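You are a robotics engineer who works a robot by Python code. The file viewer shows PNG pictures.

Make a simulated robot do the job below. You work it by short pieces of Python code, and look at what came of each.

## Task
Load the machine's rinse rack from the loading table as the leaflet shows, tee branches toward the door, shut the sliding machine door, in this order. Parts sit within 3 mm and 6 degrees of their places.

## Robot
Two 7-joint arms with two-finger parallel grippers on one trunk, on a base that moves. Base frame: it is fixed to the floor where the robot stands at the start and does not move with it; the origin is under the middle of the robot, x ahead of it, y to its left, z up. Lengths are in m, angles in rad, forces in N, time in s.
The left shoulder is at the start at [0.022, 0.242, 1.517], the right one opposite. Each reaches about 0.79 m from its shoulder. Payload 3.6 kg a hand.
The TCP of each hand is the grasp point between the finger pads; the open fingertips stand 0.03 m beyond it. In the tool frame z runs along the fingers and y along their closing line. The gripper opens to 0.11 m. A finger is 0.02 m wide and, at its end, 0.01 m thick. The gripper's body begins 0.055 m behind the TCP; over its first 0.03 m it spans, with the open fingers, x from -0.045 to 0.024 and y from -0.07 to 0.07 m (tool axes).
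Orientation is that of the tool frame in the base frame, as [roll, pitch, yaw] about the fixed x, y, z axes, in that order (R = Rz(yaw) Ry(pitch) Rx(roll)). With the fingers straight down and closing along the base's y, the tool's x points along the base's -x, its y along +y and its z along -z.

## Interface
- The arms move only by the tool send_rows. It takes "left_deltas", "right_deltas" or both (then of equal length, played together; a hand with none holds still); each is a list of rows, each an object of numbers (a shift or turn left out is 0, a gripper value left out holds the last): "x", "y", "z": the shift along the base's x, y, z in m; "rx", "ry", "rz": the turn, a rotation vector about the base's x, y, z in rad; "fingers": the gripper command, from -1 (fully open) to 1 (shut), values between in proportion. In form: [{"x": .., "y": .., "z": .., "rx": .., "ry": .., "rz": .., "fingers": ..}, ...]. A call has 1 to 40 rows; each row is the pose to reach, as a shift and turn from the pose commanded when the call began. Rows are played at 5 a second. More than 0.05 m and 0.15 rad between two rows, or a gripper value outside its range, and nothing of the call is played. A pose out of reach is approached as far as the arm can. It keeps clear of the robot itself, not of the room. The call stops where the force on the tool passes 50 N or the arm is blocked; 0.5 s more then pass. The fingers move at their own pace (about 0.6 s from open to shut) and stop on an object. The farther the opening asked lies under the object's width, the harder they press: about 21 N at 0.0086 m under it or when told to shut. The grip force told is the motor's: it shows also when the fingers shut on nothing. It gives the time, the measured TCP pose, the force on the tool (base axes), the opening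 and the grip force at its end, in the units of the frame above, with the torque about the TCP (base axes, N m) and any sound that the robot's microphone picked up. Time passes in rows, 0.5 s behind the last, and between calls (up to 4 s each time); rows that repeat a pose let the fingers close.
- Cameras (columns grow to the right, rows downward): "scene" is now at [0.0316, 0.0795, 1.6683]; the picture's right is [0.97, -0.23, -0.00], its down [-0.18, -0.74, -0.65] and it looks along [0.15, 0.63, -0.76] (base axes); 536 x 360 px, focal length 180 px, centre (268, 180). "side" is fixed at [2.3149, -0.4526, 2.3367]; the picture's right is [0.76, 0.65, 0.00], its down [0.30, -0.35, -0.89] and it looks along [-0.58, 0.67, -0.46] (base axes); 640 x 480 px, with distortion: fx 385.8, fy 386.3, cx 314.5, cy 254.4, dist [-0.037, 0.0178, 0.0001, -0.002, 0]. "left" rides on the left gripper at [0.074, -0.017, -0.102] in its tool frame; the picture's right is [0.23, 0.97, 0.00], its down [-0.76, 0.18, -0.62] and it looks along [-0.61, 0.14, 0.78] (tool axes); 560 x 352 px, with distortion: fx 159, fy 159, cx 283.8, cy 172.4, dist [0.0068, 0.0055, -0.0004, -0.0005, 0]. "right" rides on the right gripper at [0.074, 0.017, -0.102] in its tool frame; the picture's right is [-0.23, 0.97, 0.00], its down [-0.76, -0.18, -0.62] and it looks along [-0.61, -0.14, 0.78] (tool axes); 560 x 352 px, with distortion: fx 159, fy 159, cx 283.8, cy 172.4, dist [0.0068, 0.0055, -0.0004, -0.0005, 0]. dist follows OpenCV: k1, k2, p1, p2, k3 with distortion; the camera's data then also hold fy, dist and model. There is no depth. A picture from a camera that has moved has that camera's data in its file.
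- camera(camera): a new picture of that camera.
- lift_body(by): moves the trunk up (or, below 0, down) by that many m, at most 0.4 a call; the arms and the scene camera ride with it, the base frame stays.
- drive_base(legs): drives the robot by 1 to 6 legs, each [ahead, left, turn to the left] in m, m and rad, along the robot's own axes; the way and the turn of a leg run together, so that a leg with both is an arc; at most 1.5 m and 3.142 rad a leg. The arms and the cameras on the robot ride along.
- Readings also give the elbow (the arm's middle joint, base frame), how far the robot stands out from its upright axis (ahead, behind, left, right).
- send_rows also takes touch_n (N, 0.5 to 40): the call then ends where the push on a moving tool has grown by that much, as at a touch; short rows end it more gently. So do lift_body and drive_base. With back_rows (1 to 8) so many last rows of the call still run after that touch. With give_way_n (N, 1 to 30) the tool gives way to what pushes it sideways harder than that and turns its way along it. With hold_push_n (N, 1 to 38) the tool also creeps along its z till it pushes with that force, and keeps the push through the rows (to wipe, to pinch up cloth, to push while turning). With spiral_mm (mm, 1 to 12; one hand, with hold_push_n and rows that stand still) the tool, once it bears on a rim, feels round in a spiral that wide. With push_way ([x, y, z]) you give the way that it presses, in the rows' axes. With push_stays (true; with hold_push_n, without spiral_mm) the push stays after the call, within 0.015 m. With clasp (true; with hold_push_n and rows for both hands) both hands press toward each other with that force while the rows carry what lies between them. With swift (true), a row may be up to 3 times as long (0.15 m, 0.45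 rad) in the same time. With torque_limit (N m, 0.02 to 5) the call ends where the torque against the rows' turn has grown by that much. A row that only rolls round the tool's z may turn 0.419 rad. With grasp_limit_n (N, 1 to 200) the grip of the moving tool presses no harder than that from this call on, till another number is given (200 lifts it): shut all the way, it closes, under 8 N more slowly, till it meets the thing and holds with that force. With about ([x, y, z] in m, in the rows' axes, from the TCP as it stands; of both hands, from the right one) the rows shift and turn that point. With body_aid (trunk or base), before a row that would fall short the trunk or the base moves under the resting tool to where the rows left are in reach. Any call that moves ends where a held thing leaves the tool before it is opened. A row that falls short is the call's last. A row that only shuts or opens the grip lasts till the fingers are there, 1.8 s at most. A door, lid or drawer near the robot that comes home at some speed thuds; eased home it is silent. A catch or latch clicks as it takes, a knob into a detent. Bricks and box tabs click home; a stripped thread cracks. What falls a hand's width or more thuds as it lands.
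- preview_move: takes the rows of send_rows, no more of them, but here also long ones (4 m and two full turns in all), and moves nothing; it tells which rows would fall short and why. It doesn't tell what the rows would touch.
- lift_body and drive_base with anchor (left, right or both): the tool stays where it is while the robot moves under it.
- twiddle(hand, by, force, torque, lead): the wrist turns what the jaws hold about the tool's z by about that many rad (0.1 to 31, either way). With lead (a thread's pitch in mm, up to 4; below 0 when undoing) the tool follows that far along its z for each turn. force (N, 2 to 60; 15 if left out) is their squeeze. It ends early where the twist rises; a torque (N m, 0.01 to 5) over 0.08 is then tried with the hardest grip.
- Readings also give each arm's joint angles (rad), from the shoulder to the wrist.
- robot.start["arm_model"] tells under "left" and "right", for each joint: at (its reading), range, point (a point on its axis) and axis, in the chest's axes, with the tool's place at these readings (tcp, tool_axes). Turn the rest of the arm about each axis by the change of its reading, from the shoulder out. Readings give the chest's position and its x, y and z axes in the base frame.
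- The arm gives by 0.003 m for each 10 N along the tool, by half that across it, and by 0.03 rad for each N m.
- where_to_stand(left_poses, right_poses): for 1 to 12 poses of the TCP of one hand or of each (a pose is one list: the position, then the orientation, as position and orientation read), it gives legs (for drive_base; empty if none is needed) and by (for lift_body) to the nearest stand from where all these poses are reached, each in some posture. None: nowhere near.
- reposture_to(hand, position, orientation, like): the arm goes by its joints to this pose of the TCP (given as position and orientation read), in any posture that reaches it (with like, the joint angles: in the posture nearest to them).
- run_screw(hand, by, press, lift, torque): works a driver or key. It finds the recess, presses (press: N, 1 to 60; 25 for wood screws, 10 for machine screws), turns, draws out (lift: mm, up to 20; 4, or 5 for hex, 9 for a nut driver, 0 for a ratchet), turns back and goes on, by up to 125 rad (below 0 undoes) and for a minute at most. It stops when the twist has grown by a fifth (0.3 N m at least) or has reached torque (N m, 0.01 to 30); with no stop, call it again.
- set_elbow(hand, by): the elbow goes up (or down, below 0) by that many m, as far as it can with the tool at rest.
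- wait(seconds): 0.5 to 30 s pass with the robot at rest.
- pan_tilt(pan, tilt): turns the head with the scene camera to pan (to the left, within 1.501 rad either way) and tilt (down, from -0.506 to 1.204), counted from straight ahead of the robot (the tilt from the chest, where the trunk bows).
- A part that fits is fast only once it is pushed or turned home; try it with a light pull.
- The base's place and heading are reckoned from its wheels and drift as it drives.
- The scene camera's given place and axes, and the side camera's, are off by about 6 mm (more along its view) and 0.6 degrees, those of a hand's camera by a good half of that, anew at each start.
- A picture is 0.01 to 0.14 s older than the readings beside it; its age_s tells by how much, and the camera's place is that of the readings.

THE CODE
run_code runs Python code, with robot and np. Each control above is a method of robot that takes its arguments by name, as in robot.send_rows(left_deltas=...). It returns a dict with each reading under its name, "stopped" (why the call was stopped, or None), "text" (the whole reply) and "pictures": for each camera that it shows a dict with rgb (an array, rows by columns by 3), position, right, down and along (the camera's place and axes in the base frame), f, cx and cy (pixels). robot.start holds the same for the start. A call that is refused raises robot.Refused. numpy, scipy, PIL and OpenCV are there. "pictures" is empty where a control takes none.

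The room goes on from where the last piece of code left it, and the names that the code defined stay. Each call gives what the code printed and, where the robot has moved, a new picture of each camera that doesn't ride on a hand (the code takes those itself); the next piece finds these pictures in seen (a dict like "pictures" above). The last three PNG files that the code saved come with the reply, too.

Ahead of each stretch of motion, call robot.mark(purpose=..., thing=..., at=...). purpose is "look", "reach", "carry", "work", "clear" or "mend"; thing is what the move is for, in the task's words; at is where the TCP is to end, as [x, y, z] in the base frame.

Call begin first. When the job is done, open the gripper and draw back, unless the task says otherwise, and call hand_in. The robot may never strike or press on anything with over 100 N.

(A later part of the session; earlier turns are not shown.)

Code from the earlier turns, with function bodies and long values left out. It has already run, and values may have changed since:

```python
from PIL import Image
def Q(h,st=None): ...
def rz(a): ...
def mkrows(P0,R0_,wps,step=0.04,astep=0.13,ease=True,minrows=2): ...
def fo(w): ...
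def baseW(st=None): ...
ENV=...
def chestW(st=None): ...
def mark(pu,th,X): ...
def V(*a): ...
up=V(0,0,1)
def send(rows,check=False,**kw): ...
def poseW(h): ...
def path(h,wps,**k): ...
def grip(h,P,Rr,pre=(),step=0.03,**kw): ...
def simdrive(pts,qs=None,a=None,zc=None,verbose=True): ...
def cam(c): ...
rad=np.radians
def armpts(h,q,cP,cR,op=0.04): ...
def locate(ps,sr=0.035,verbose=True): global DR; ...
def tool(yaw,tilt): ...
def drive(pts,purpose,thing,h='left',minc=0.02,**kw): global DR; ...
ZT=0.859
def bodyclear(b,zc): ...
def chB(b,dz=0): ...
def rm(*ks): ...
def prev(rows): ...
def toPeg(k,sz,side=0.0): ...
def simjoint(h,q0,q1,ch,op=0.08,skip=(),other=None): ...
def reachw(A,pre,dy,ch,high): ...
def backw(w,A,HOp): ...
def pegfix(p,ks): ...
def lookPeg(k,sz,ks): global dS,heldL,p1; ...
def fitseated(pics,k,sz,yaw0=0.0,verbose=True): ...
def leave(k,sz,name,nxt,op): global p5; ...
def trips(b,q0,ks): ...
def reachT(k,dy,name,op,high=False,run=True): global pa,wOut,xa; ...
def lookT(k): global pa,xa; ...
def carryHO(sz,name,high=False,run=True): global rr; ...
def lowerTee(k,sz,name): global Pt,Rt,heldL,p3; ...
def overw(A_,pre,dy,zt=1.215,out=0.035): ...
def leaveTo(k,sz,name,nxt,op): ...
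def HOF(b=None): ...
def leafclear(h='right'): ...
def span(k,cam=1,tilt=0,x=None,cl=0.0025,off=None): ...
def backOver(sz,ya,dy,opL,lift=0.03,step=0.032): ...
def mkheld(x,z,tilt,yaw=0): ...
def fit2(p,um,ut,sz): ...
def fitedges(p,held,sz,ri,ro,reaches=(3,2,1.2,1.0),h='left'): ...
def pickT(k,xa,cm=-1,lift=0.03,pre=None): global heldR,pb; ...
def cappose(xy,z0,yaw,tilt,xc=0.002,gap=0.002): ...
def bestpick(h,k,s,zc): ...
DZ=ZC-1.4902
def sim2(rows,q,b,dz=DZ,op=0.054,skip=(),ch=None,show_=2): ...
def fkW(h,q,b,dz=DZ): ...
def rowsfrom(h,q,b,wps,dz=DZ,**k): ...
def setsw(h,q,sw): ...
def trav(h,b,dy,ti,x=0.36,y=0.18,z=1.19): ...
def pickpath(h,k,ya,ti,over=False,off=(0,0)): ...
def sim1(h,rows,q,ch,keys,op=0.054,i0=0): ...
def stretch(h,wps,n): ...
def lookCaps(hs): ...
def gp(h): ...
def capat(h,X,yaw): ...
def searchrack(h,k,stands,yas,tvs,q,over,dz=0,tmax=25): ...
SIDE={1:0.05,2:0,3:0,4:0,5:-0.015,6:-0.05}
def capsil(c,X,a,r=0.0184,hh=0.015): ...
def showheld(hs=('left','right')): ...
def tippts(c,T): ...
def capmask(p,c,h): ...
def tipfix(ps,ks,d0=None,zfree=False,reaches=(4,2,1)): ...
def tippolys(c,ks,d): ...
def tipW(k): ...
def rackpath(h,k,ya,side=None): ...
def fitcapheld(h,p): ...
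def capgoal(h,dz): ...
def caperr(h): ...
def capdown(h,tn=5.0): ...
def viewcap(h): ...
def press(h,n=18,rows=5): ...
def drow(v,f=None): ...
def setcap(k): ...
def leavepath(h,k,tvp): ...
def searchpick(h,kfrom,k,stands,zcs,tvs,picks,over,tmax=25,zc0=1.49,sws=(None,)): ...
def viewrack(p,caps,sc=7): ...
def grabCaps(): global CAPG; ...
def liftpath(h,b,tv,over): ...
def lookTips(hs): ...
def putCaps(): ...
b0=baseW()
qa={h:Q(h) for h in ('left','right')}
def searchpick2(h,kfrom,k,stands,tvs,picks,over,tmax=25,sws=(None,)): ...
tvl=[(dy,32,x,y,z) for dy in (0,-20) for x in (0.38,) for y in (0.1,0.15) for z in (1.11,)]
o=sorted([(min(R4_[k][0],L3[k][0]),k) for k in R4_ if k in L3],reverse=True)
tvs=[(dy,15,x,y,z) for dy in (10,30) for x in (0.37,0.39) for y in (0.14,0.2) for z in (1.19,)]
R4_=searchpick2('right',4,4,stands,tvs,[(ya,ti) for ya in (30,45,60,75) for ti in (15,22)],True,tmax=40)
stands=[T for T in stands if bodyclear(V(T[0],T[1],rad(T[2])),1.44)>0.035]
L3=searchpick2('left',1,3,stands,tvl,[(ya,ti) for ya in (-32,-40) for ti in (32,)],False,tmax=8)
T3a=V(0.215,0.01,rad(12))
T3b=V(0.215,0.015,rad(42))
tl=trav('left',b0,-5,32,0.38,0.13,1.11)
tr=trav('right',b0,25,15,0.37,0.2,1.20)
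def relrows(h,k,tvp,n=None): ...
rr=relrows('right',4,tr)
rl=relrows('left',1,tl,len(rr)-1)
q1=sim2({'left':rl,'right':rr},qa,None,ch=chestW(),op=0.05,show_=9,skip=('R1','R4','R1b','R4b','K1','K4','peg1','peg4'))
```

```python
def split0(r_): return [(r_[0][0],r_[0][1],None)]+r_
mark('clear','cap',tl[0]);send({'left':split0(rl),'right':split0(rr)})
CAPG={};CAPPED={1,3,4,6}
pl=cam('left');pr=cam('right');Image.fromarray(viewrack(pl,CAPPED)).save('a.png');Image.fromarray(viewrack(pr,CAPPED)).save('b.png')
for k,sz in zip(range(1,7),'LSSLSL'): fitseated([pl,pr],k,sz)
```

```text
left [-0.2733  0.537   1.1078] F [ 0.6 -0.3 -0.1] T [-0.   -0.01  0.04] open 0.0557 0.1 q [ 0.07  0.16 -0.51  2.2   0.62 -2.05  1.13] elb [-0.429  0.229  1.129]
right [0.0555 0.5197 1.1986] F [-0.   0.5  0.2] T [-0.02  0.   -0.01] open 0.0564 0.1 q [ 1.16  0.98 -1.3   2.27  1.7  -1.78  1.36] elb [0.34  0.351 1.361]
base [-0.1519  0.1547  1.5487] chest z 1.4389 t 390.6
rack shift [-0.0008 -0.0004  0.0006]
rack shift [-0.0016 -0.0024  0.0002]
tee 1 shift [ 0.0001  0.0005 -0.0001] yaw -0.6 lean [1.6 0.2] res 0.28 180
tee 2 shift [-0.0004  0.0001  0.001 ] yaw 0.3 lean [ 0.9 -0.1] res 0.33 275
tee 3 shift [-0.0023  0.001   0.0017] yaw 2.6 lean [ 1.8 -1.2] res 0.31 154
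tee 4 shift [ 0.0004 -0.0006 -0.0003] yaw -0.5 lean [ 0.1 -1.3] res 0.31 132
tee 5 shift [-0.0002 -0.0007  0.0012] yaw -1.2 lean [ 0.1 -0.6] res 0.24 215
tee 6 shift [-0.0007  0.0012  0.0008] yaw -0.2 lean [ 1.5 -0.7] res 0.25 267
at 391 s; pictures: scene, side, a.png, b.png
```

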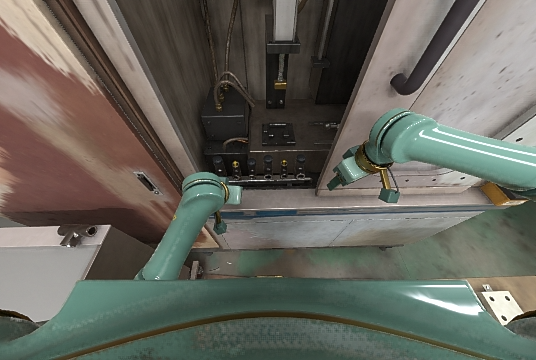

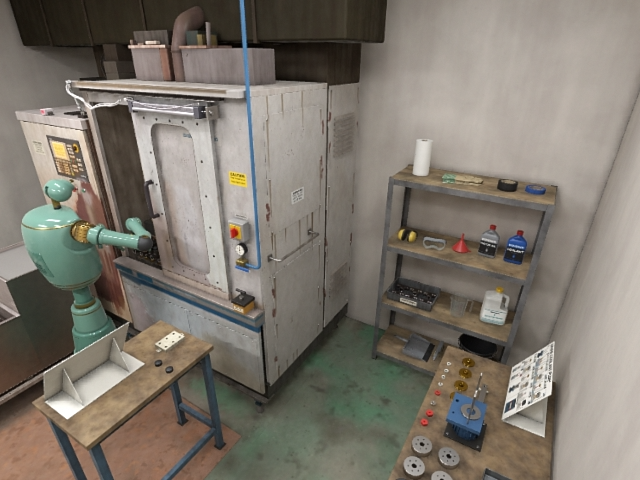

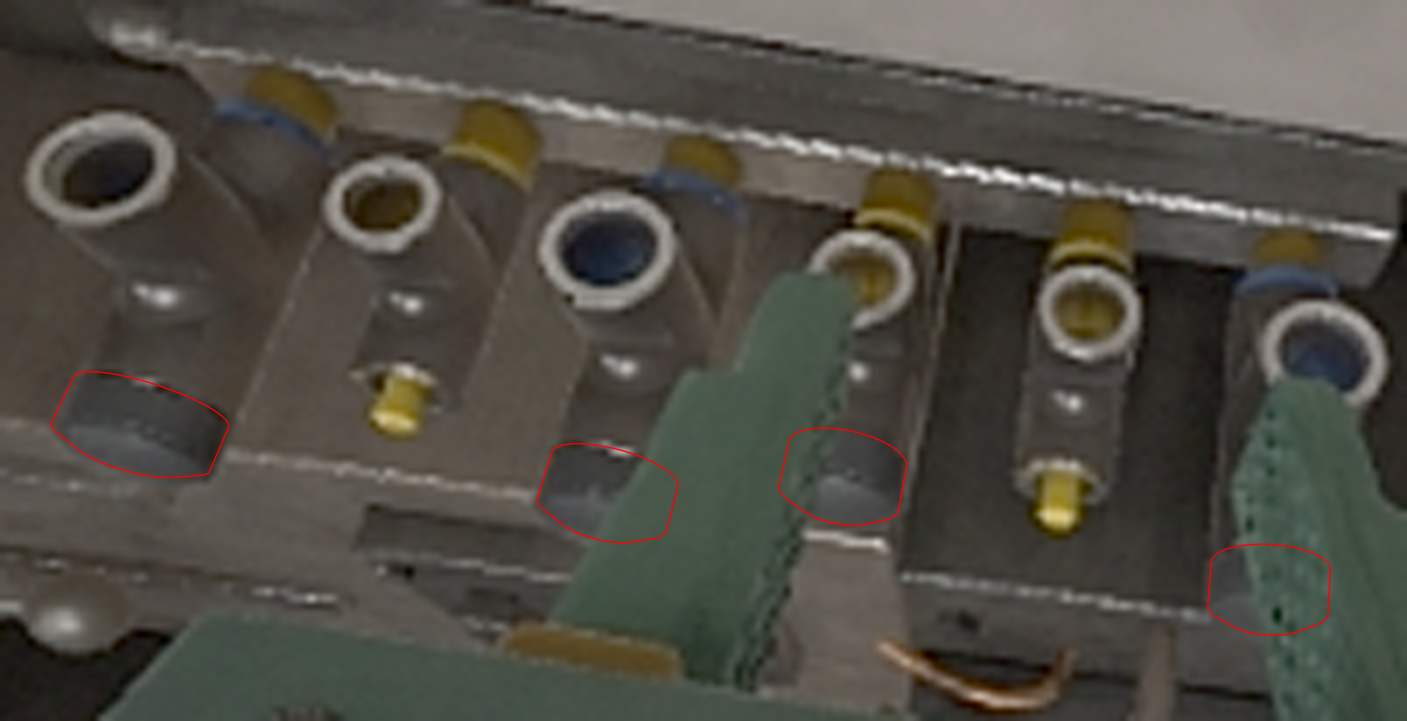

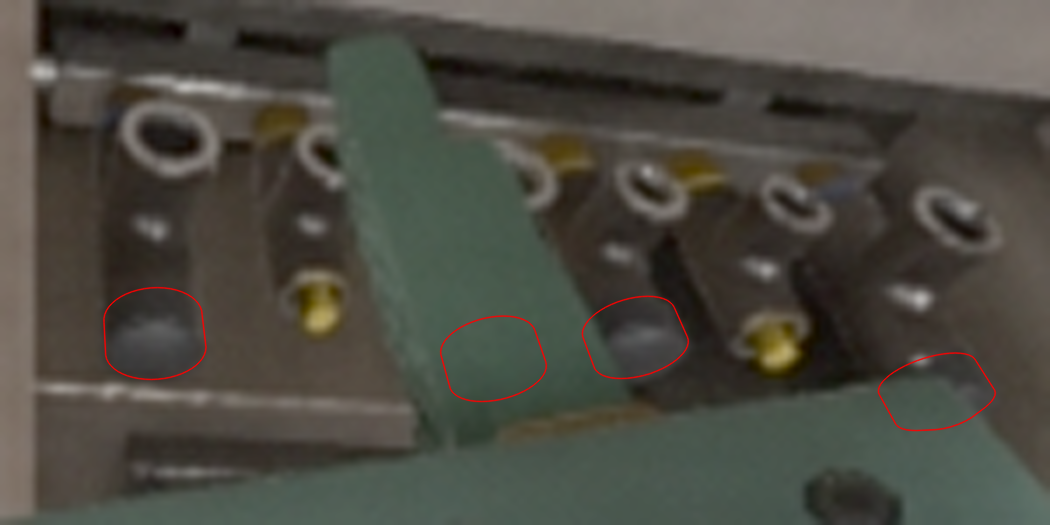

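```python
drive([T3a],'reach','cap',minc=0.03)
pl=cam('left');pr=cam('right');ps=cam('scene');locate([pl,pr,ps]);print(leafclear(),leafclear('left'))
qa={h:Q(h) for h in ('left','right')};b1=baseW()
PK={'left':(3,-34,32),'right':(4,45,18)}
wl=pickpath('left',*PK['left']);rl=path('left',wl[:-1],step=0.04)
q=sim2({'left':rl},qa,None,ch=chestW(),op=0.056,show_=4)
q=sim2({'left':mkrows(*wl[-2],wl[-1:])},q,None,ch=chestW(),op=0.056,show_=4,skip=('C3',))
print(prev({'left':rl+mkrows(*wl[-2],wl[-1:])}))
```

```text
(0.037, 'leaflet', 'right', 'hand', (0.18, 0.05, 0.38)) (0.038, 'door', 'left', 'hand', (-0.01, 0.16, 1.1))
left [0.5597 0.215  1.107 ] F [-0.7  0.6  1.6] T [-0.02 -0.02  0.02] open 0.0557 0.1 q [ 0.07  0.16 -0.51  2.2   0.62 -2.05  1.13] elb [0.224 0.299 1.128]
right [ 0.6193 -0.1071  1.1973] F [-0.4 -0.2 -1. ] T [-0.01 -0.03 -0.01] open 0.0564 0.1 q [ 1.16  0.98 -1.3   2.27  1.7  -1.78  1.36] elb [ 0.521 -0.422  1.363]
base [0.2132 0.0104 0.2133] chest z 1.4401 t 394.6
NOTE ['cut short: leg 1']
fix: base [0.2067 0.0148 0.2055] shift [-0.0065  0.0044 -0.0078] inl 123 / 139 med 0.09 {'ltable': 14, 'ldoor': 5, 'rdoor': 2, 'rtable': 2, 'sleaf': 70, 'stable': 20, 'sdoor': 7, 'sfloor': 3}
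{'upper': 0.189, 'fore': 0.192, 'wrist': 0.149, 'hand': 0.033} {'upper': 0.375, 'fore': 0.231, 'wrist': 0.19, 'hand': 0.149}
  n7 e0.000 mg(0.38, 'l4') dq0.20 j6 1.06 pair 0.154 [(0.047, 'leaflet', 'l', 'hand', 5), (0.049, 'C3', 'l', 'hand', 6), (0.057, 'plate', 'l', 'hand', 6), (0.085, 'C4', 'l', 'hand', 6)] sw [32, 80] [[0.5, 0.1, -1.0, 1.2, 0.7, -1.1, 0.3]]
  n3 e0.000 mg(0.3, 'l2') dq0.23 j6 0.72 pair 0.154 [(0.035, 'plate', 'l', 'hand', 2), (0.039, 'C4', 'l', 'hand', 2), (0.052, 'leaflet', 'l', 'wrist', 2), (0.088, 'ribs', 'l', 'hand', 2)] sw [34, 80] [[0.6, -0.1, -1.0, 0.7, 0.7, -0.7, 0.1]]
every row is in reach
at 395 s; pictures: scene, side
```

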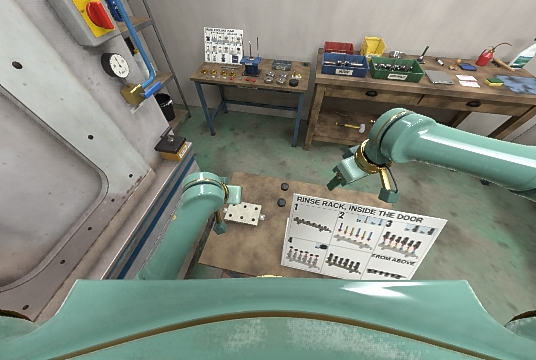

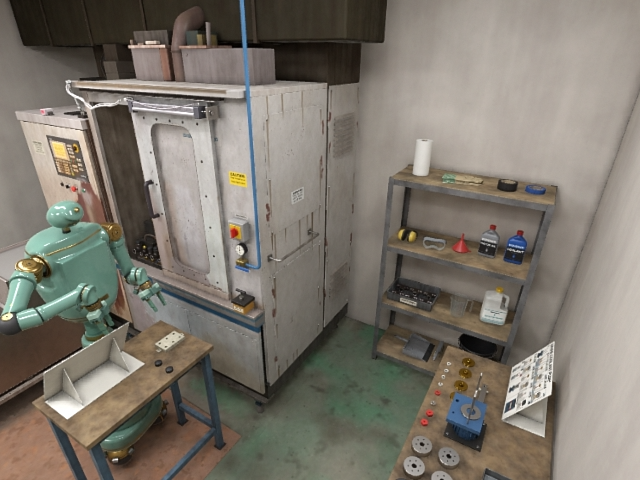

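```python
mark('reach','cap',wl[-1][0]);send({'left':rl},check=True)
XY=lookCaps(('left',))
```

```text
left [0.6593 0.0767 0.9493] F [ 0.2 -0.1 -0.4] T [-0.02  0.01  0.03] open 0.0557 0.0 q [ 0.48  0.07 -0.93  1.22  0.67 -1.05  0.31] elb [0.336 0.286 1.163]
right [ 0.6134 -0.1062  1.1994] F [-0.9 -0.  -0.3] T [ 0.02 -0.05  0.01] open 0.0564 0.2 q [ 1.16  0.98 -1.3   2.27  1.71 -1.78  1.36] elb [ 0.514 -0.415  1.363]
base [0.2066 0.0149 0.2075] chest z 1.4401 t 397.0
left 3 [0.0007 0.0004] 0.2 66 free (array([0.692 , 0.0554, 0.0185, 0.0152]), 0.01, 66)
at 397 s; pictures: scene, side, a.png
```

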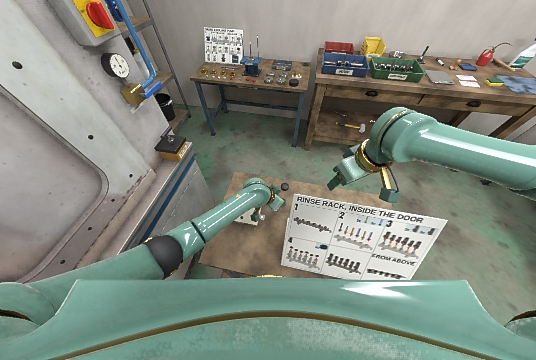

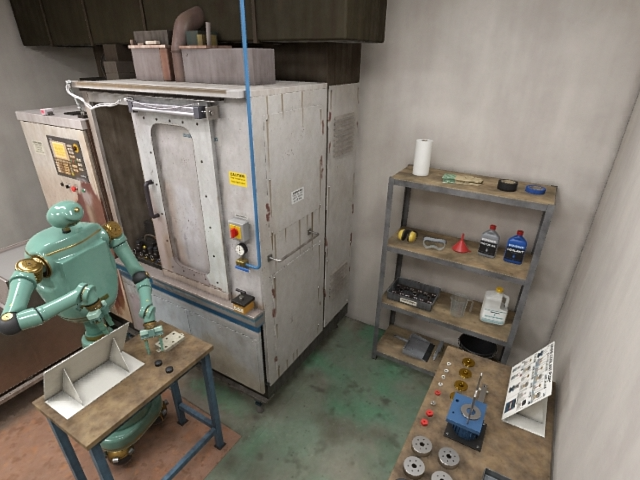

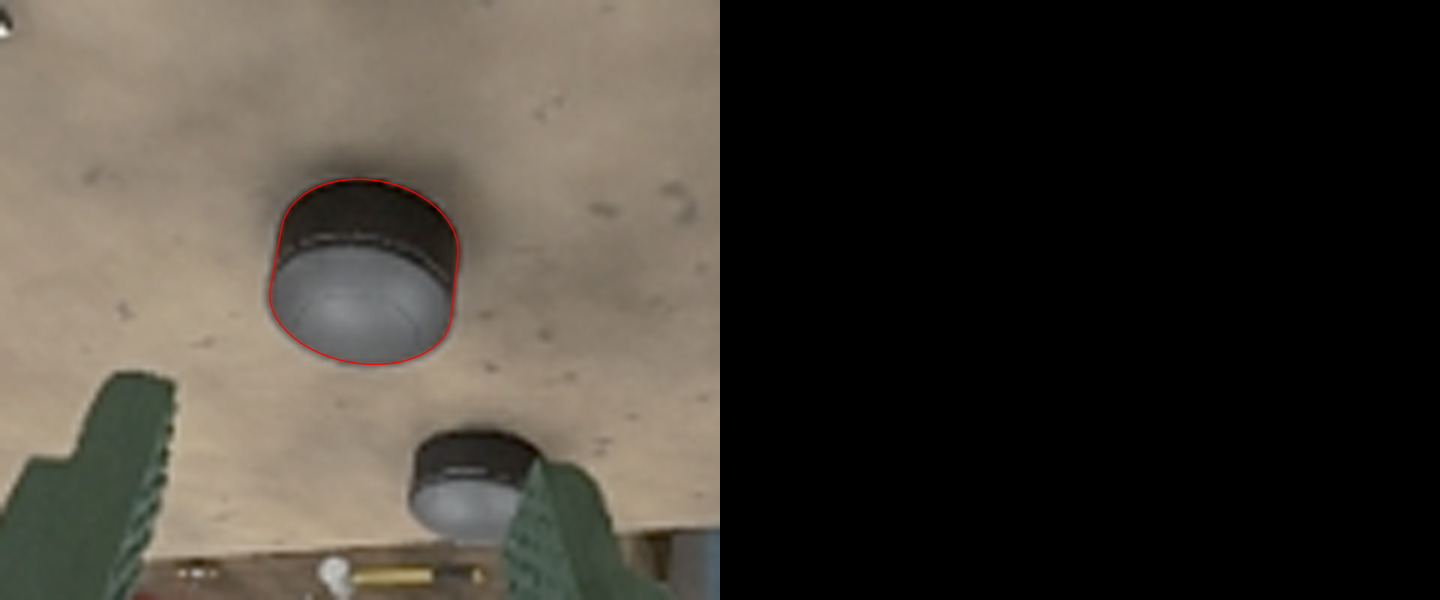

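```python
def grabCap(h):
    Gh=gp(h);mark('reach','cap',Gh[0]);grip(h,*Gh,step=0.022);print(poseW(h)[0]-Gh[0])
    XY3=lookCaps((h,));CAPG[h]=(poseW(h)[1].T@(V(*XY3[h],ZT)-poseW(h)[0]),poseW(h)[1].T@up);print(CAPG)
grabCap('left');rm('C3');b1=baseW();qa={h:Q(h) for h in ('left','right')}
P,R_=poseW('left');wl=[(P+0.05*up-0.035*R_[:,2],R_),trav('left',b1,-5,32,0.38,0.13,1.11)];rl=path('left',wl,step=0.045)
q1=sim2({'left':rl},qa,None,ch=chestW(),op=0.04,show_=3)
print(simdrive([T3b],q1,b1,1.44,verbose=False)[:3])
wr=pickpath('right',*PK['right'],True);wr[0]=(V(wr[0][0][0],wr[0][0][1],1.08),wr[0][1])
q2=sim2({'right':rowsfrom('right',q1,T3b,wr)},q1,T3b,skip=('C4',),show_=3)
```

```text
left [0.6815 0.0619 0.8934] F [0.9 1.1 1.2] T [-0.    0.03  0.01] open 0.0372 21.3 q [ 0.59 -0.11 -0.97  0.71  0.7  -0.72  0.07] elb [0.37  0.236 1.19 ]
right [ 0.6131 -0.1059  1.1996] F [-0.6  0.6 -0.6] T [ 0.02  0.01 -0.02] open 0.0564 0.0 q [ 1.16  0.98 -1.3   2.27  1.71 -1.78  1.36] elb [ 0.514 -0.415  1.363]
base [0.2066 0.015  0.2075] chest z 1.4404 t 398.9
[-0.0014  0.0004  0.0017]
left 3 [-0.0001 -0.0009] 0.31 54 free (array([0.6906, 0.0545, 0.0179, 0.0168]), 0.17, 54)
{'left': (array([ 0.0069, -0.0003,  0.0358]), array([-0.528 , -0.0068, -0.8492]))}
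  n9 e0.000 mg(0.29, 'l4') dq0.25 j6 0.89 pair 0.134 [(0.035, 'leaflet', 'l', 'hand', 2), (0.053, 'C4', 'l', 'hand', 0), (0.062, 'plate', 'l', 'hand', 0)] sw [15, 80] [[0.1, 0.2, -0.5, 2.2, 0.7, -2.1, 1.2]]
[(0.039, 'leaflet', 'right', 'hand', (0.21, 0.02, 0.21)), (0.051, 'table', 'body', 'column', (0.22, 0.02, 0.73)), (0.069, 'leg0', 'body', 'base', (0.21, 0.01, 0.23))]
  n12 e0.000 mg(0.29, 'r4') dq0.14 j6 0.81 pair 0.246 [(0.048, 'leaflet', 'r', 'fore', 11), (0.067, 'ribs', 'r', 'hand', 11), (0.104, 'plate', 'r', 'hand', 11)] sw [15, 91] [[0.6, 0.8, -1.3, 1.2, 1.0, -0.8, 0.8]]
at 399 s; pictures: scene, side, a.png
```

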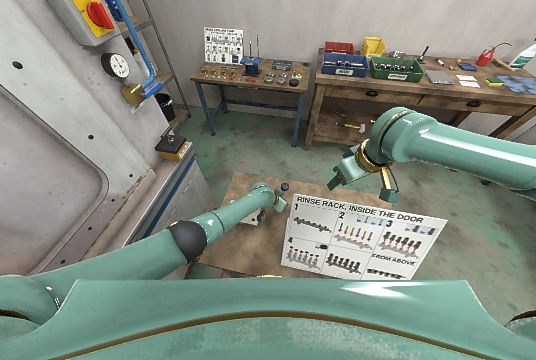

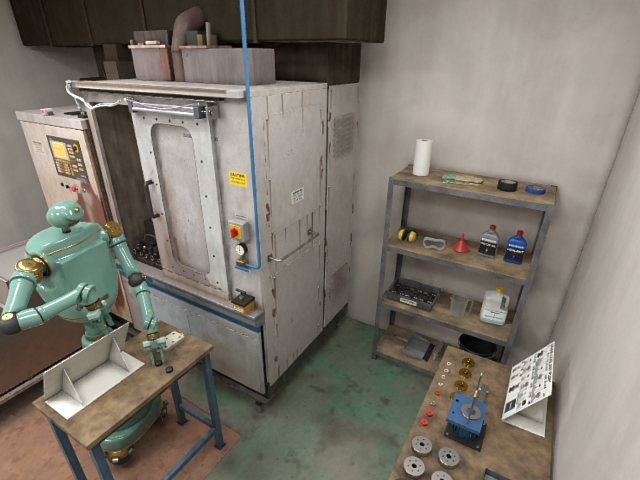

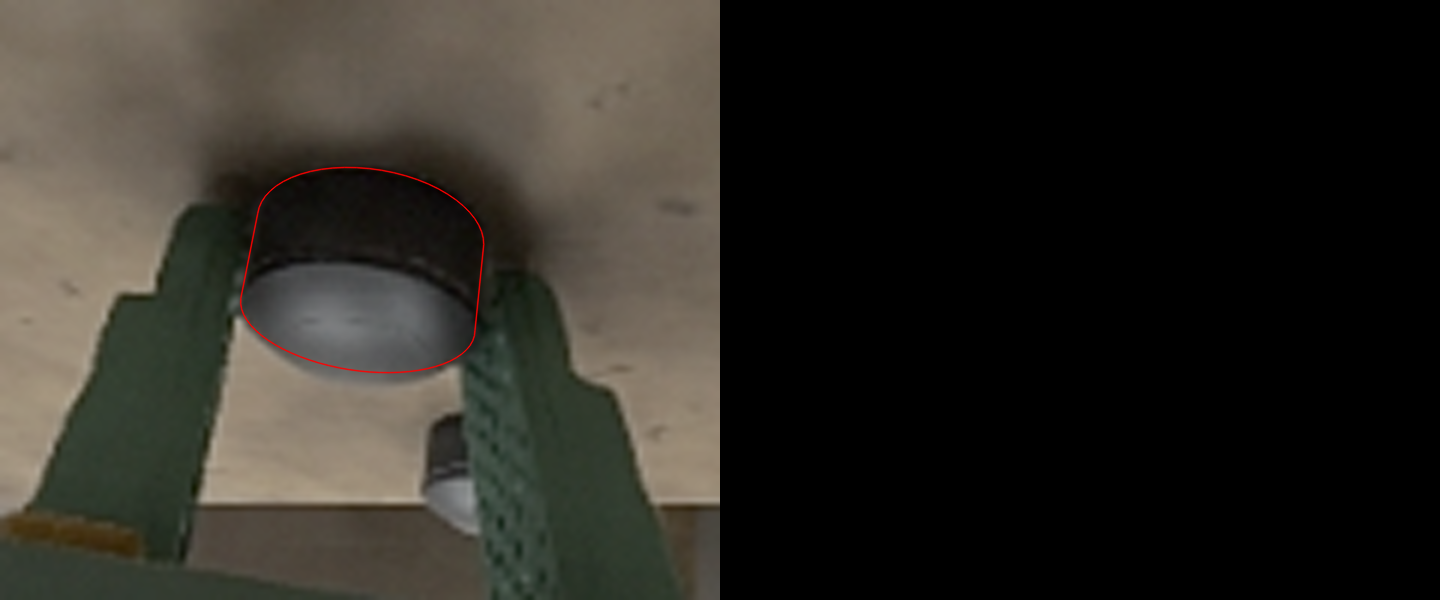

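```python
mark('carry','cap',wl[-1][0]);send({'left':rl},check=True);showheld(('left',))
T3b=V(0.21,0.015,rad(42))
drive([T3b],'reach','cap',h='right',minc=0.028)
pl=cam('left');pr=cam('right');ps=cam('scene');locate([pl,pr,ps]);print(leafclear())
qa={h:Q(h) for h in ('left','right')}
rr=path('right',wr[:-1],step=0.042)
q=sim2({'right':rr},qa,None,ch=chestW(),op=0.056,show_=3)
q=sim2({'right':mkrows(*wr[-2],wr[-1:])},q,None,ch=chestW(),op=0.056,show_=3,skip=('C4',))
print(prev({'right':rr+mkrows(*wr[-2],wr[-1:])}))
```

```text
left [0.5526 0.2201 1.1108] F [-0.2  0.6  0.3] T [-0.02  0.   -0.02] open 0.0371 20.9 q [ 0.09  0.2  -0.52  2.21  0.66 -2.06  1.16] elb [0.22  0.314 1.129]
right [ 0.6134 -0.1063  1.1993] F [-0.3  0.4  0.4] T [-0.01 -0.01 -0.02] open 0.0564 0.1 q [ 1.16  0.98 -1.3   2.27  1.71 -1.78  1.36] elb [ 0.511 -0.418  1.361]
base [0.2066 0.0149 0.2075] chest z 1.4413 t 401.2
   (0.04, 'leaflet', 'right', 'hand', (0.21, 0.01, 0.21)) (0.056, 'table', 'body', 'column', (0.21, 0.01, 0.69))
left [0.4097 0.3625 1.1108] F [ 1.1  0.3 -1.1] T [0.03 0.   0.01] open 0.0371 21.5 q [ 0.09  0.2  -0.52  2.21  0.65 -2.06  1.16] elb [0.074 0.279 1.132]
right [0.6229 0.1078 1.1996] F [-0.1  0.3  0.4] T [0.02 0.01 0.02] open 0.0564 0.0 q [ 1.16  0.98 -1.3   2.27  1.71 -1.78  1.36] elb [ 0.693 -0.211  1.365]
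base [0.2099 0.0164 0.7328] chest z 1.4409 t 403.3
fix: base [0.2096 0.0168 0.7447] shift [-0.0003  0.0004  0.0119] inl 36 / 54 med 0.4 {'ldoor': 2, 'ltable': 1, 'rtable': 4, 'rdoor': 1, 'rfloor': 1, 'sleaf': 1, 'stable': 19, 'sdoor': 7}
{'upper': 0.196, 'fore': 0.202, 'wrist': 0.162, 'hand': 0.105}
  n10 e0.000 mg(0.29, 'r4') dq0.13 j6 0.94 pair 0.248 [(0.037, 'C4', 'r', 'hand', 9), (0.049, 'leaflet', 'r', 'hand', 6), (0.083, 'ribs', 'r', 'hand', 9)] sw [14, 91] [[0.7, 0.9, -1.3, 1.5, 1.1, -0.9, 0.9]]
  n3 e0.000 mg(1.12, 'r4') dq0.10 j6 0.80 pair 0.374 [(0.049, 'leaflet', 'r', 'fore', 2), (0.067, 'ribs', 'r', 'hand', 2), (0.103, 'plate', 'r', 'hand', 2)] sw [14, 92] [[0.6, 0.8, -1.3, 1.2, 1.0, -0.8, 0.8]]
every row is in reach
at 403 s; pictures: scene, side, a.png
```

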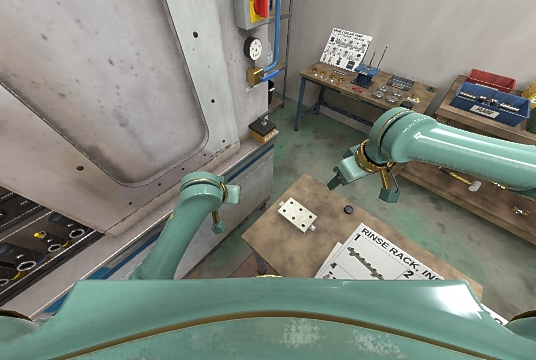

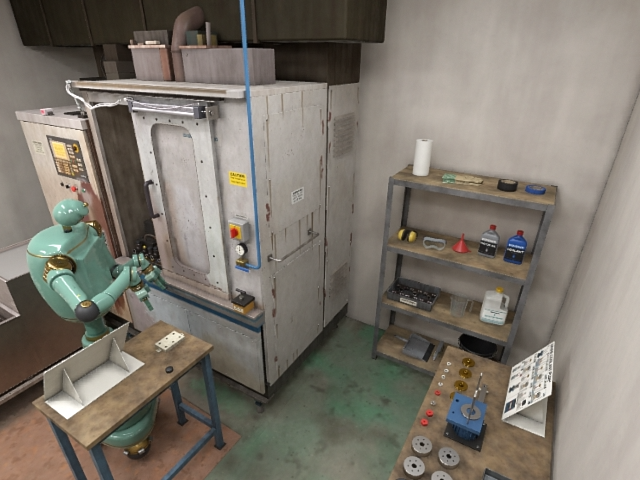

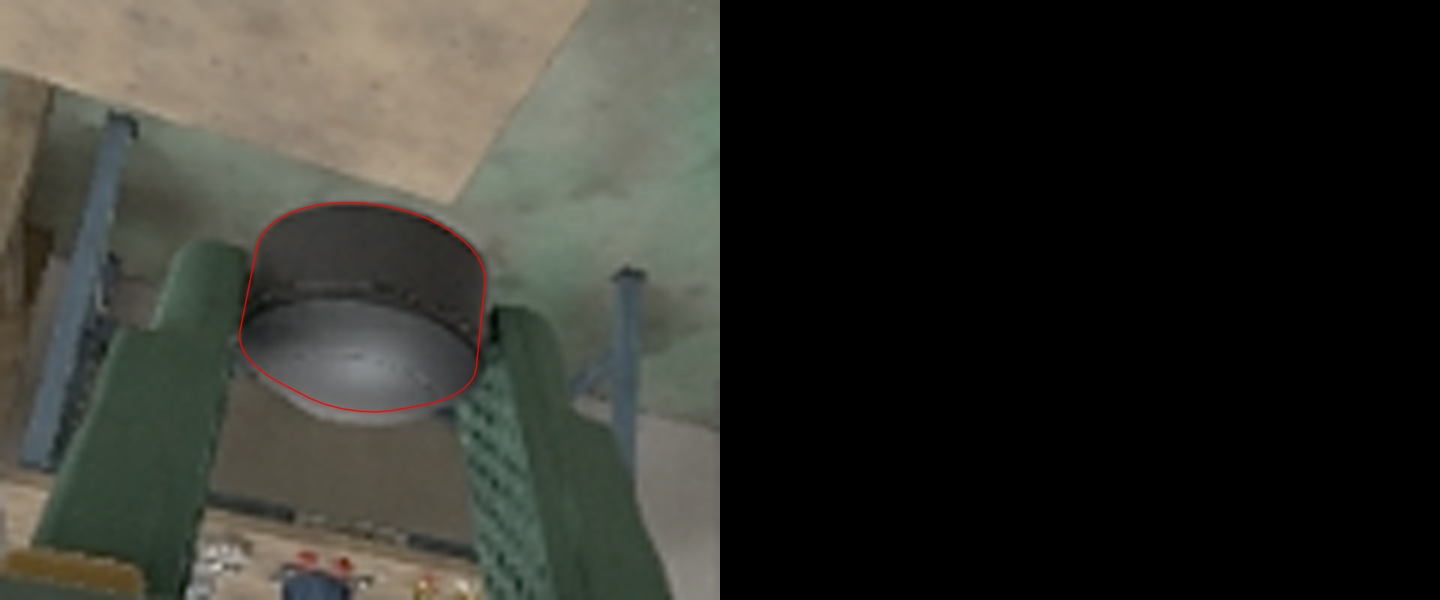

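```python
mark('reach','cap',wr[-1][0]);send({'right':rr},check=True);print(leafclear())
XY=lookCaps(('right',))
```

```text
left [0.4053 0.3655 1.1124] F [-0.3  0.8  0.2] T [0.06 0.01 0.  ] open 0.0371 20.7 q [ 0.09  0.19 -0.52  2.22  0.66 -2.07  1.16] elb [0.073 0.274 1.13 ]
right [0.775  0.0507 0.9443] F [ 0.2 -0.4 -0.7] T [ 0.01 -0.02  0.01] open 0.0564 0.1 q [ 0.68  0.91 -1.28  1.44  1.08 -0.95  0.93] elb [ 0.649 -0.224  1.272]
base [0.2096 0.0169 0.7437] chest z 1.4409 t 406.3
{'upper': 0.099, 'fore': 0.072, 'wrist': 0.078, 'hand': 0.085}
right 4 [ 0.0009 -0.001 ] 0.02 66 free (array([0.7799, 0.0535, 0.0185, 0.0145]), 0.02, 66)
at 406 s; pictures: scene, side, a.png
```

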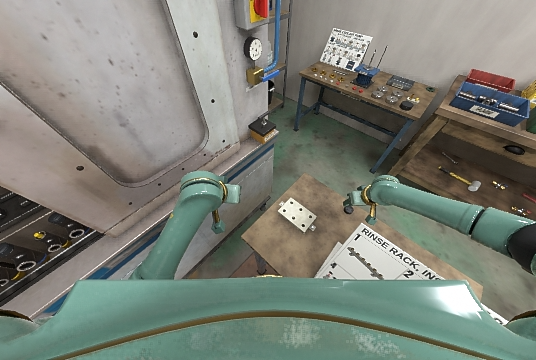

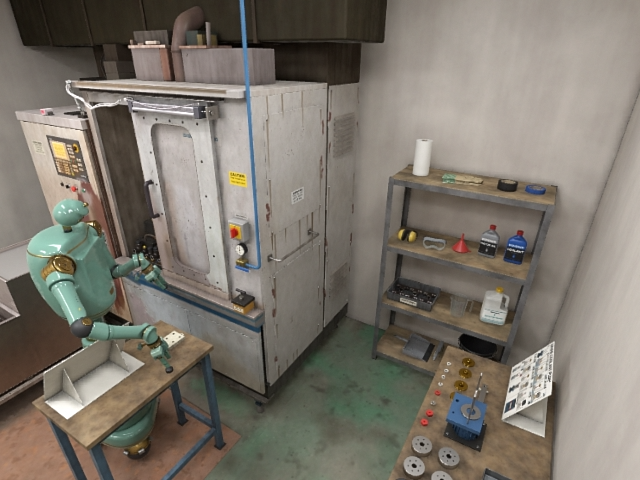

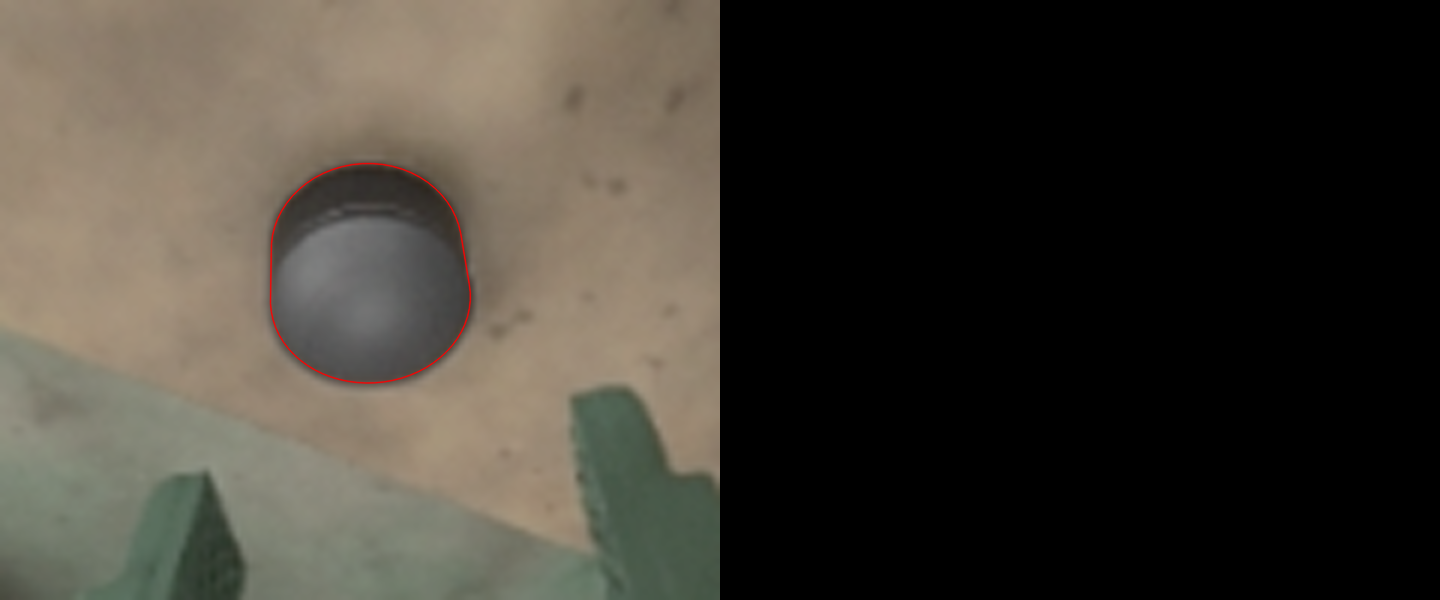

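```python
grabCap('right');rm('C4');b1=baseW();qa={h:Q(h) for h in ('left','right')};DT={'left':V(0,0,0),'right':V(0,0,0)}
SIDE[5]=-0.01
stands=[(x,y,hd) for x in (-0.26,-0.22,-0.18) for y in (0.12,0.15,0.18) for hd in (76,83,90)]
RR=searchrack('right',5,stands,(70,80,90),[(dy,18,x,y,z) for dy in (5,20) for x in (0.38,) for y in (0.12,0.18) for z in (1.17,)],qa['right'],True,dz=DZ,tmax=25)
for T,v in sorted(RR.items(),key=lambda x:-x[1][0])[:10]:
    b=V(T[0],T[1],rad(T[2]));s=''
    for ya in (85,95):
        rows=mkrows(*fkW('left',qa['left'],b),rackpath('left',2,ya),step=0.045);s+=str(sim1('left',rows,qa['left'],chB(b,DZ),('post','cabinet','latch'),0.04)[1:])
    print(T,v,'\n     ',s)
```

```text
left [0.4053 0.3655 1.1124] F [-0.4 -0.9 -0.6] T [-0.02  0.   -0.03] open 0.0371 21.1 q [ 0.09  0.19 -0.52  2.22  0.66 -2.08  1.17] elb [0.073 0.275 1.13 ]
right [0.7745 0.0504 0.8939] F [0.2 0.3 0.2] T [-0.05  0.04 -0.01] open 0.0372 20.7 q [ 0.65  0.8  -1.33  1.24  1.05 -0.8   0.84] elb [ 0.641 -0.199  1.252]
base [0.2096 0.0169 0.7437] chest z 1.4387 t 408.5
[-0.0006  0.0015  0.0013]
right 4 [0.0011 0.0006] 0.04 56 free (array([0.7799, 0.0552, 0.0185, 0.0148]), 0.05, 56)
{'left': (array([ 0.0069, -0.0003,  0.0358]), array([-0.528 , -0.0068, -0.8492])), 'right': (array([ 0.0043, -0.0002,  0.0346]), array([-0.306 , -0.0003, -0.952 ]))}
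right 4
(-0.26, 0.15, 90) (1.116, 13, 8, (5, 18, 0.38, 0.18, 1.17), 90, (0.0, 0.36, 1.36, 0.24, (0.039, 'door', 'fore', 5), 70)) 
      (1.2, (0.0, 0.32, 1.37, 0.26, (0.06, 'post', 'hand', 7), 25))(1.2, (0.0, 0.26, 1.43, 0.27, (0.069, 'post', 'hand', 4), 23))
(-0.26, 0.18, 90) (1.116, 13, 8, (5, 18, 0.38, 0.18, 1.17), 70, (0.0, 0.33, 1.52, 0.24, (0.037, 'door', 'fore', 5), 72)) 
      (1.2, (0.0, 0.34, 1.48, 0.22, (0.057, 'cabinet', 'hand', 0), 23))(1.2, (0.0, 0.26, 1.55, 0.22, (0.059, 'cabinet', 'hand', 0), 21))
(-0.22, 0.15, 90) (1.116, 13, 8, (5, 18, 0.38, 0.18, 1.17), 80, (0.0, 0.37, 1.42, 0.25, (0.039, 'door', 'fore', 5), 70)) 
      (1.2, (0.0, 0.38, 1.4, 0.22, (0.06, 'post', 'hand', 7), 25))(1.2, (0.0, 0.34, 1.46, 0.23, (0.069, 'post', 'hand', 4), 23))
(-0.22, 0.18, 83) (1.116, 13, 8, (20, 18, 0.38, 0.18, 1.17), 80, (0.0, 0.35, 1.43, 0.28, (0.039, 'door', 'fore', 5), 68)) 
      (1.2, (0.0, 0.39, 1.58, 0.21, (0.06, 'post', 'hand', 5), 23))(1.2, (0.0, 0.36, 1.65, 0.19, (0.069, 'post', 'hand', 3), 20))
(-0.26, 0.18, 83) (1.116, 13, 8, (20, 18, 0.38, 0.18, 1.17), 90, (0.0, 0.36, 1.38, 0.24, (0.04, 'door', 'fore', 5), 69)) 
      (1.2, (0.0, 0.38, 1.57, 0.18, (0.06, 'post', 'hand', 6), 22))(1.2, (0.0, 0.32, 1.64, 0.2, (0.069, 'post', 'hand', 3), 19))
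(-0.18, 0.18, 83) (1.112, 13, 9, (5, 18, 0.38, 0.18, 1.17), 70, (0.0, 0.34, 1.47, 0.28, (0.041, 'door', 'fore', 6), 68)) 
      (1.2, (0.0, 0.36, 1.57, 0.2, (0.06, 'post', 'hand', 5), 24))(1.2, (0.0, 0.34, 1.65, 0.19, (0.069, 'post', 'hand', 3), 22))
(-0.18, 0.15, 90) (1.108, 15, 8, (5, 18, 0.38, 0.12, 1.17), 70, (0.0, 0.43, 1.46, 0.29, (0.041, 'door', 'fore', 5), 69)) 
      (1.2, (0.0, 0.38, 1.42, 0.25, (0.06, 'post', 'hand', 6), 25))(1.2, (0.0, 0.39, 1.48, 0.25, (0.069, 'post', 'hand', 3), 24))
(-0.26, 0.12, 90) (1.104, 15, 9, (5, 18, 0.38, 0.12, 1.17), 90, (0.0, 0.4, 1.29, 0.29, (0.052, 'door', 'fore', 6), 68)) 
      (1.2, (0.0, 0.26, 1.23, 0.29, (0.06, 'post', 'hand', 8), 27))(1.1420788758290539, (0.0, 0.2, 1.26, 0.31, (0.069, 'post', 'hand', 5), 26))
(-0.26, 0.18, 76) (1.101, 13, 9, (20, 18, 0.38, 0.18, 1.17), 90, (0.0, 0.35, 1.31, 0.29, (0.053, 'door', 'fore', 6), 66)) 
      (1.2, (0.0, 0.35, 1.64, 0.16, (0.06, 'post', 'hand', 6), 22))(1.2, (0.0, 0.32, 1.72, 0.19, (0.069, 'post', 'hand', 4), 18))
(-0.22, 0.15, 83) (1.061, 13, 9, (20, 18, 0.38, 0.18, 1.17), 90, (0.0, 0.35, 1.3, 0.3, (0.047, 'door', 'fore', 6), 67)) 
      (1.2, (0.0, 0.38, 1.5, 0.21, (0.06, 'post', 'hand', 6), 24))(1.2, (0.0, 0.38, 1.57, 0.21, (0.069, 'post', 'hand', 3), 22))
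at 409 s; pictures: scene, side, a.png
```

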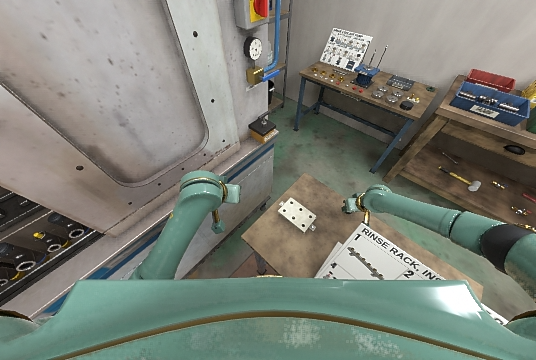

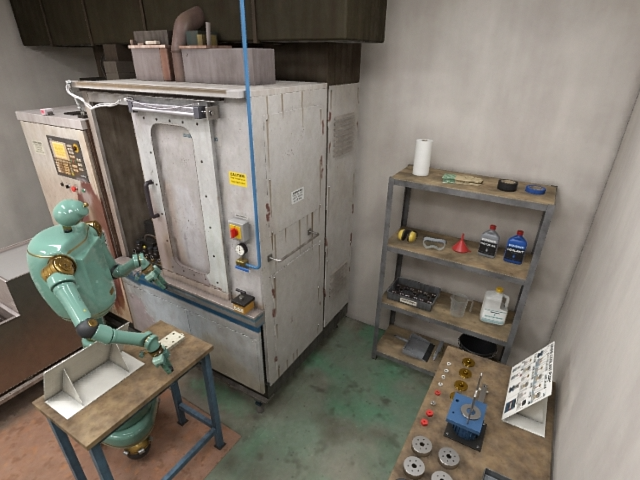

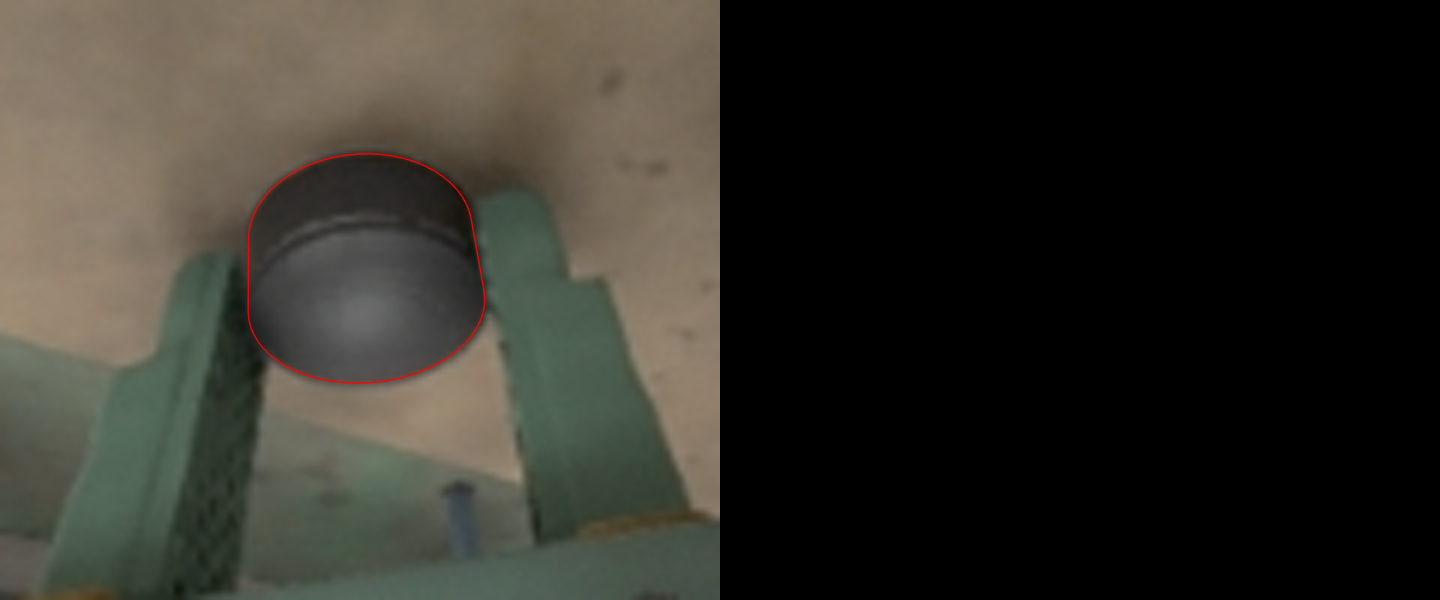

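```python
print(ENV['handle'],ENV['latch'],ENV['buttons'],ENV['cabinet'])
HB=V(0.124,0.588,0)
def doorposes(ya,ti,z,back=0.010,travel=0.49):
    Rr=tool(rad(ya),rad(ti));fw=rz(rad(ya))@V(1,0,0);Pg=HB+z*up-back*fw
    return (Pg-0.07*fw,Rr),(Pg,Rr),(Pg+V(-travel,0,0),Rr)
def selfclear(h,q,ch):
    cP,cR=ch;X,r_,nm=armpts(h,q,cP,cR,0.03);L=(X-cP)@cR;m=np.array([n!='upper' for n in nm])
    pts=np.array([[0,y,z] for y in (-0.1,0,0.1) for z in (-0.05,-0.15,-0.25)]+[[0.0,0,0.12],[0,0,0.2]]);rr_=np.r_[np.full(9,0.16),0.11,0.11]
    return round(float((np.linalg.norm(L[m][:,None]-pts[None],axis=2)-r_[m][:,None]-rr_[None]).min()),3)
tv=(8,18,0.38,0.18,1.17);rows=path('right',liftpath('right',b1,tv,True),step=0.045);qt,_,_=sim1('right',rows,qa['right'],chestW(),('leaflet',))
for T in [(-0.25,0.125,90),(-0.22,0.135,90),(-0.25,0.13,96)]:
    b=V(T[0],T[1],rad(T[2]));ch=chB(b,DZ);wp=rackpath('right',5,84)
    q2,s,i2=sim1('right',mkrows(*fkW('right',qt,b),wp,step=0.045),qt,ch,('door','handle'),0.04);print(T,i2,np.round(q2,2))
    for ya,ti,z in ((90,70,1.48),(105,70,1.48),(115,70,1.48),(115,65,1.52),(105,90,1.55),(120,80,1.46)):
        pre,g,e=doorposes(ya,ti,z);P,Rr=wp[-1]
        w1=[(P+V(0,0,0.028)-0.008*Rr[:,2],Rr),(P+V(0,-0.11,0.07),Rr),(V(0.05,0.52,1.27),tool(rad((84+ya)/2),rad(40))),pre]
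        r1=mkrows(P,Rr,w1,step=0.045);q3,s,i3=sim1('right',r1,q2,ch,('door','handle'),0.06)
        q4,s,i4=sim1('right',mkrows(*pre,[g]),q3,ch,('door',),0.06);q5,s,i5=sim1('right',mkrows(*g,[e]),q4,ch,('door','post','cabinet','latch'),0.025)
        print('  ',ya,ti,z,len(r1),i3,'|',i4[4],'|',i5,np.round(q5,1),selfclear('right',q5,ch))
```

```text
(array([0.11 , 0.572, 1.38 ]), array([0.14, 0.63, 1.64]), None, None) (array([-0.58,  0.57,  1.  ]), array([-0.52,  0.6 ,  1.2 ]), None, None) (array([-1.   ,  0.545,  1.35 ]), array([-0.62,  0.6 ,  1.9 ]), None, None) (array([-1.4  ,  0.595,  0.   ]), array([-0.47,  1.  ,  1.95]), None, None)
(-0.25, 0.125, 90) (0.0, 0.37, 1.33, 0.31, (0.054, 'door', 'fore', 5), 69) [ 1.09  0.24 -1.26  0.8   1.27 -1.33  1.08]
   90 70 1.48 16 (0.03, 0.02, 1.15, 0.3, (0.025, 'handle', 'hand', 12), 80) | (0.019, 'door', 'hand', 2) | (0.0, 0.12, 1.36, 0.19, (0.019, 'door', 'hand', 0), 87) [ 1.7 -0.2 -1.3  1.6  1.4 -2.4  2.4] 0.099
   105 70 1.48 16 (0.0, 0.04, 0.67, 0.31, (0.023, 'handle', 'hand', 12), 85) | (0.01, 'door', 'hand', 2) | (0.0, 0.14, 0.94, 0.18, (0.014, 'door', 'hand', 0), 80) [ 1.6 -0.  -1.3  1.8  1.2 -2.1  2. ] 0.106
   115 70 1.48 16 (0.0, 0.08, 0.64, 0.31, (0.015, 'handle', 'hand', 12), 84) | (0.005, 'door', 'hand', 2) | (0.0, 0.18, 0.8, 0.23, (0.012, 'door', 'hand', 0), 77) [ 1.6  0.1 -1.2  1.9  1.1 -1.9  1.8] 0.116
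   115 65 1.52 17 (0.0, 0.08, 0.92, 0.31, (0.017, 'handle', 'hand', 13), 73) | (0.005, 'door', 'hand', 2) | (0.0, 0.3, 1.19, 0.17, (0.012, 'door', 'hand', 0), 84) [ 1.8  0.1 -1.2  1.8  1.3 -1.8  1.8] 0.135
   105 90 1.55 18 (0.01, 0.02, 0.3, 0.31, (0.022, 'handle', 'hand', 13), 85) | (0.011, 'door', 'hand', 2) | (0.0, 0.11, 0.62, 0.2, (0.016, 'door', 'hand', 1), 77) [ 1.6 -0.  -1.2  1.8  0.8 -2.   1.9] 0.099
   120 80 1.46 17 (0.0, 0.09, 0.38, 0.45, (0.012, 'handle', 'hand', 13), 84) | (0.003, 'door', 'hand', 2) | (0.0, 0.13, 0.36, 0.45, (0.011, 'door', 'hand', 0), 73) [ 1.4  0.1 -1.3  2.   0.7 -1.7  1.7] 0.094
(-0.22, 0.135, 90) (0.0, 0.37, 1.36, 0.29, (0.044, 'door', 'fore', 5), 69) [ 1.08  0.21 -1.28  0.84  1.25 -1.36  1.17]
   90 70 1.48 16 (0.06, 0.02, 1.33, 0.29, (0.003, 'handle', 'hand', 12), 77) | (0.019, 'door', 'hand', 2) | (0.0, 0.09, 1.5, 0.2, (0.019, 'door', 'hand', 0), 89) [ 1.7 -0.3 -1.4  1.5  1.4 -2.4  2.4] 0.094
   105 70 1.48 16 (0.03, 0.02, 0.75, 0.3, (0.018, 'handle', 'hand', 12), 83) | (0.01, 'door', 'hand', 2) | (0.0, 0.11, 1.04, 0.18, (0.014, 'door', 'hand', 0), 83) [ 1.7 -0.1 -1.3  1.7  1.2 -2.1  2.1] 0.096
   115 70 1.48 16 (0.01, 0.02, 0.64, 0.3, (0.015, 'handle', 'hand', 12), 84) | (0.005, 'door', 'hand', 2) | (0.0, 0.15, 0.85, 0.21, (0.012, 'door', 'hand', 0), 78) [ 1.6 -0.  -1.2  1.8  1.1 -1.9  1.8] 0.107
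   115 65 1.52 17 (0.0, 0.02, 0.97, 0.3, (0.017, 'handle', 'hand', 13), 72) | (0.005, 'door', 'hand', 2) | (0.0, 0.26, 1.22, 0.17, (0.012, 'door', 'hand', 0), 86) [ 1.8 -0.  -1.2  1.7  1.3 -1.8  1.8] 0.13
   105 90 1.55 18 (0.05, 0.02, 0.44, 0.3, (0.011, 'handle', 'hand', 12), 82) | (0.011, 'door', 'hand', 2) | (0.0, 0.08, 0.76, 0.21, (0.016, 'door', 'hand', 1), 80) [ 1.6 -0.1 -1.3  1.8  0.8 -2.   2. ] 0.089
   120 80 1.46 17 (0.0, 0.02, 0.3, 0.48, (0.012, 'handle', 'hand', 13), 86) | (0.003, 'door', 'hand', 2) | (0.0, 0.09, 0.35, 0.39, (0.011, 'door', 'hand', 0), 69) [ 1.4  0.  -1.2  1.9  0.7 -1.7  1.7] 0.088
(-0.25, 0.13, 96) (0.0, 0.35, 1.39, 0.24, (0.038, 'door', 'fore', 5), 73) [ 1.04  0.45 -1.26  1.06  1.28 -1.39  1.25]
   90 70 1.48 16 (0.08, 0.02, 1.02, 0.26, (0.001, 'handle', 'hand', 12), 83) | (0.019, 'door', 'hand', 2) | (0.0, 0.02, 1.27, 0.26, (0.019, 'door', 'hand', 0), 87) [ 1.7 -0.1 -1.3  1.7  1.6 -2.6  2.6] 0.104
   105 70 1.48 16 (0.04, 0.02, 0.56, 0.27, (0.019, 'handle', 'hand', 12), 89) | (0.01, 'door', 'hand', 2) | (0.0, 0.04, 0.74, 0.29, (0.014, 'door', 'hand', 0), 75) [ 1.6  0.  -1.2  1.9  1.2 -2.3  2.1] 0.107
   115 70 1.48 16 (0.02, 0.02, 0.54, 0.36, (0.015, 'handle', 'hand', 12), 84) | (0.005, 'door', 'hand', 2) | (0.0, 0.08, 0.61, 0.29, (0.012, 'door', 'hand', 0), 71) [ 1.5  0.1 -1.1  2.   1.1 -2.1  1.8] 0.112
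   115 65 1.52 17 (0.02, 0.02, 0.78, 0.27, (0.017, 'handle', 'hand', 13), 77) | (0.005, 'door', 'hand', 2) | (0.0, 0.2, 1.02, 0.22, (0.012, 'door', 'hand', 0), 78) [ 1.7  0.1 -1.1  1.9  1.4 -2.   1.9] 0.13
   105 90 1.55 18 (0.06, 0.02, 0.14, 0.26, (0.014, 'handle', 'hand', 12), 91) | (0.011, 'door', 'hand', 2) | (0.0, 0.02, 0.55, 0.22, (0.016, 'door', 'hand', 1), 82) [ 1.7  0.1 -1.3  1.9  0.9 -2.2  2.1] 0.1
   120 80 1.46 17 (0.01, 0.02, 0.28, 0.56, (0.012, 'handle', 'hand', 13), 80) | (0.003, 'door', 'hand', 2) | (0.0, 0.02, 0.24, 0.57, (0.011, 'door', 'hand', 0), 73) [ 1.4  0.2 -1.2  2.1  0.8 -1.8  1.8] 0.089
at 409 s; pictures: none, as the robot has not moved
```

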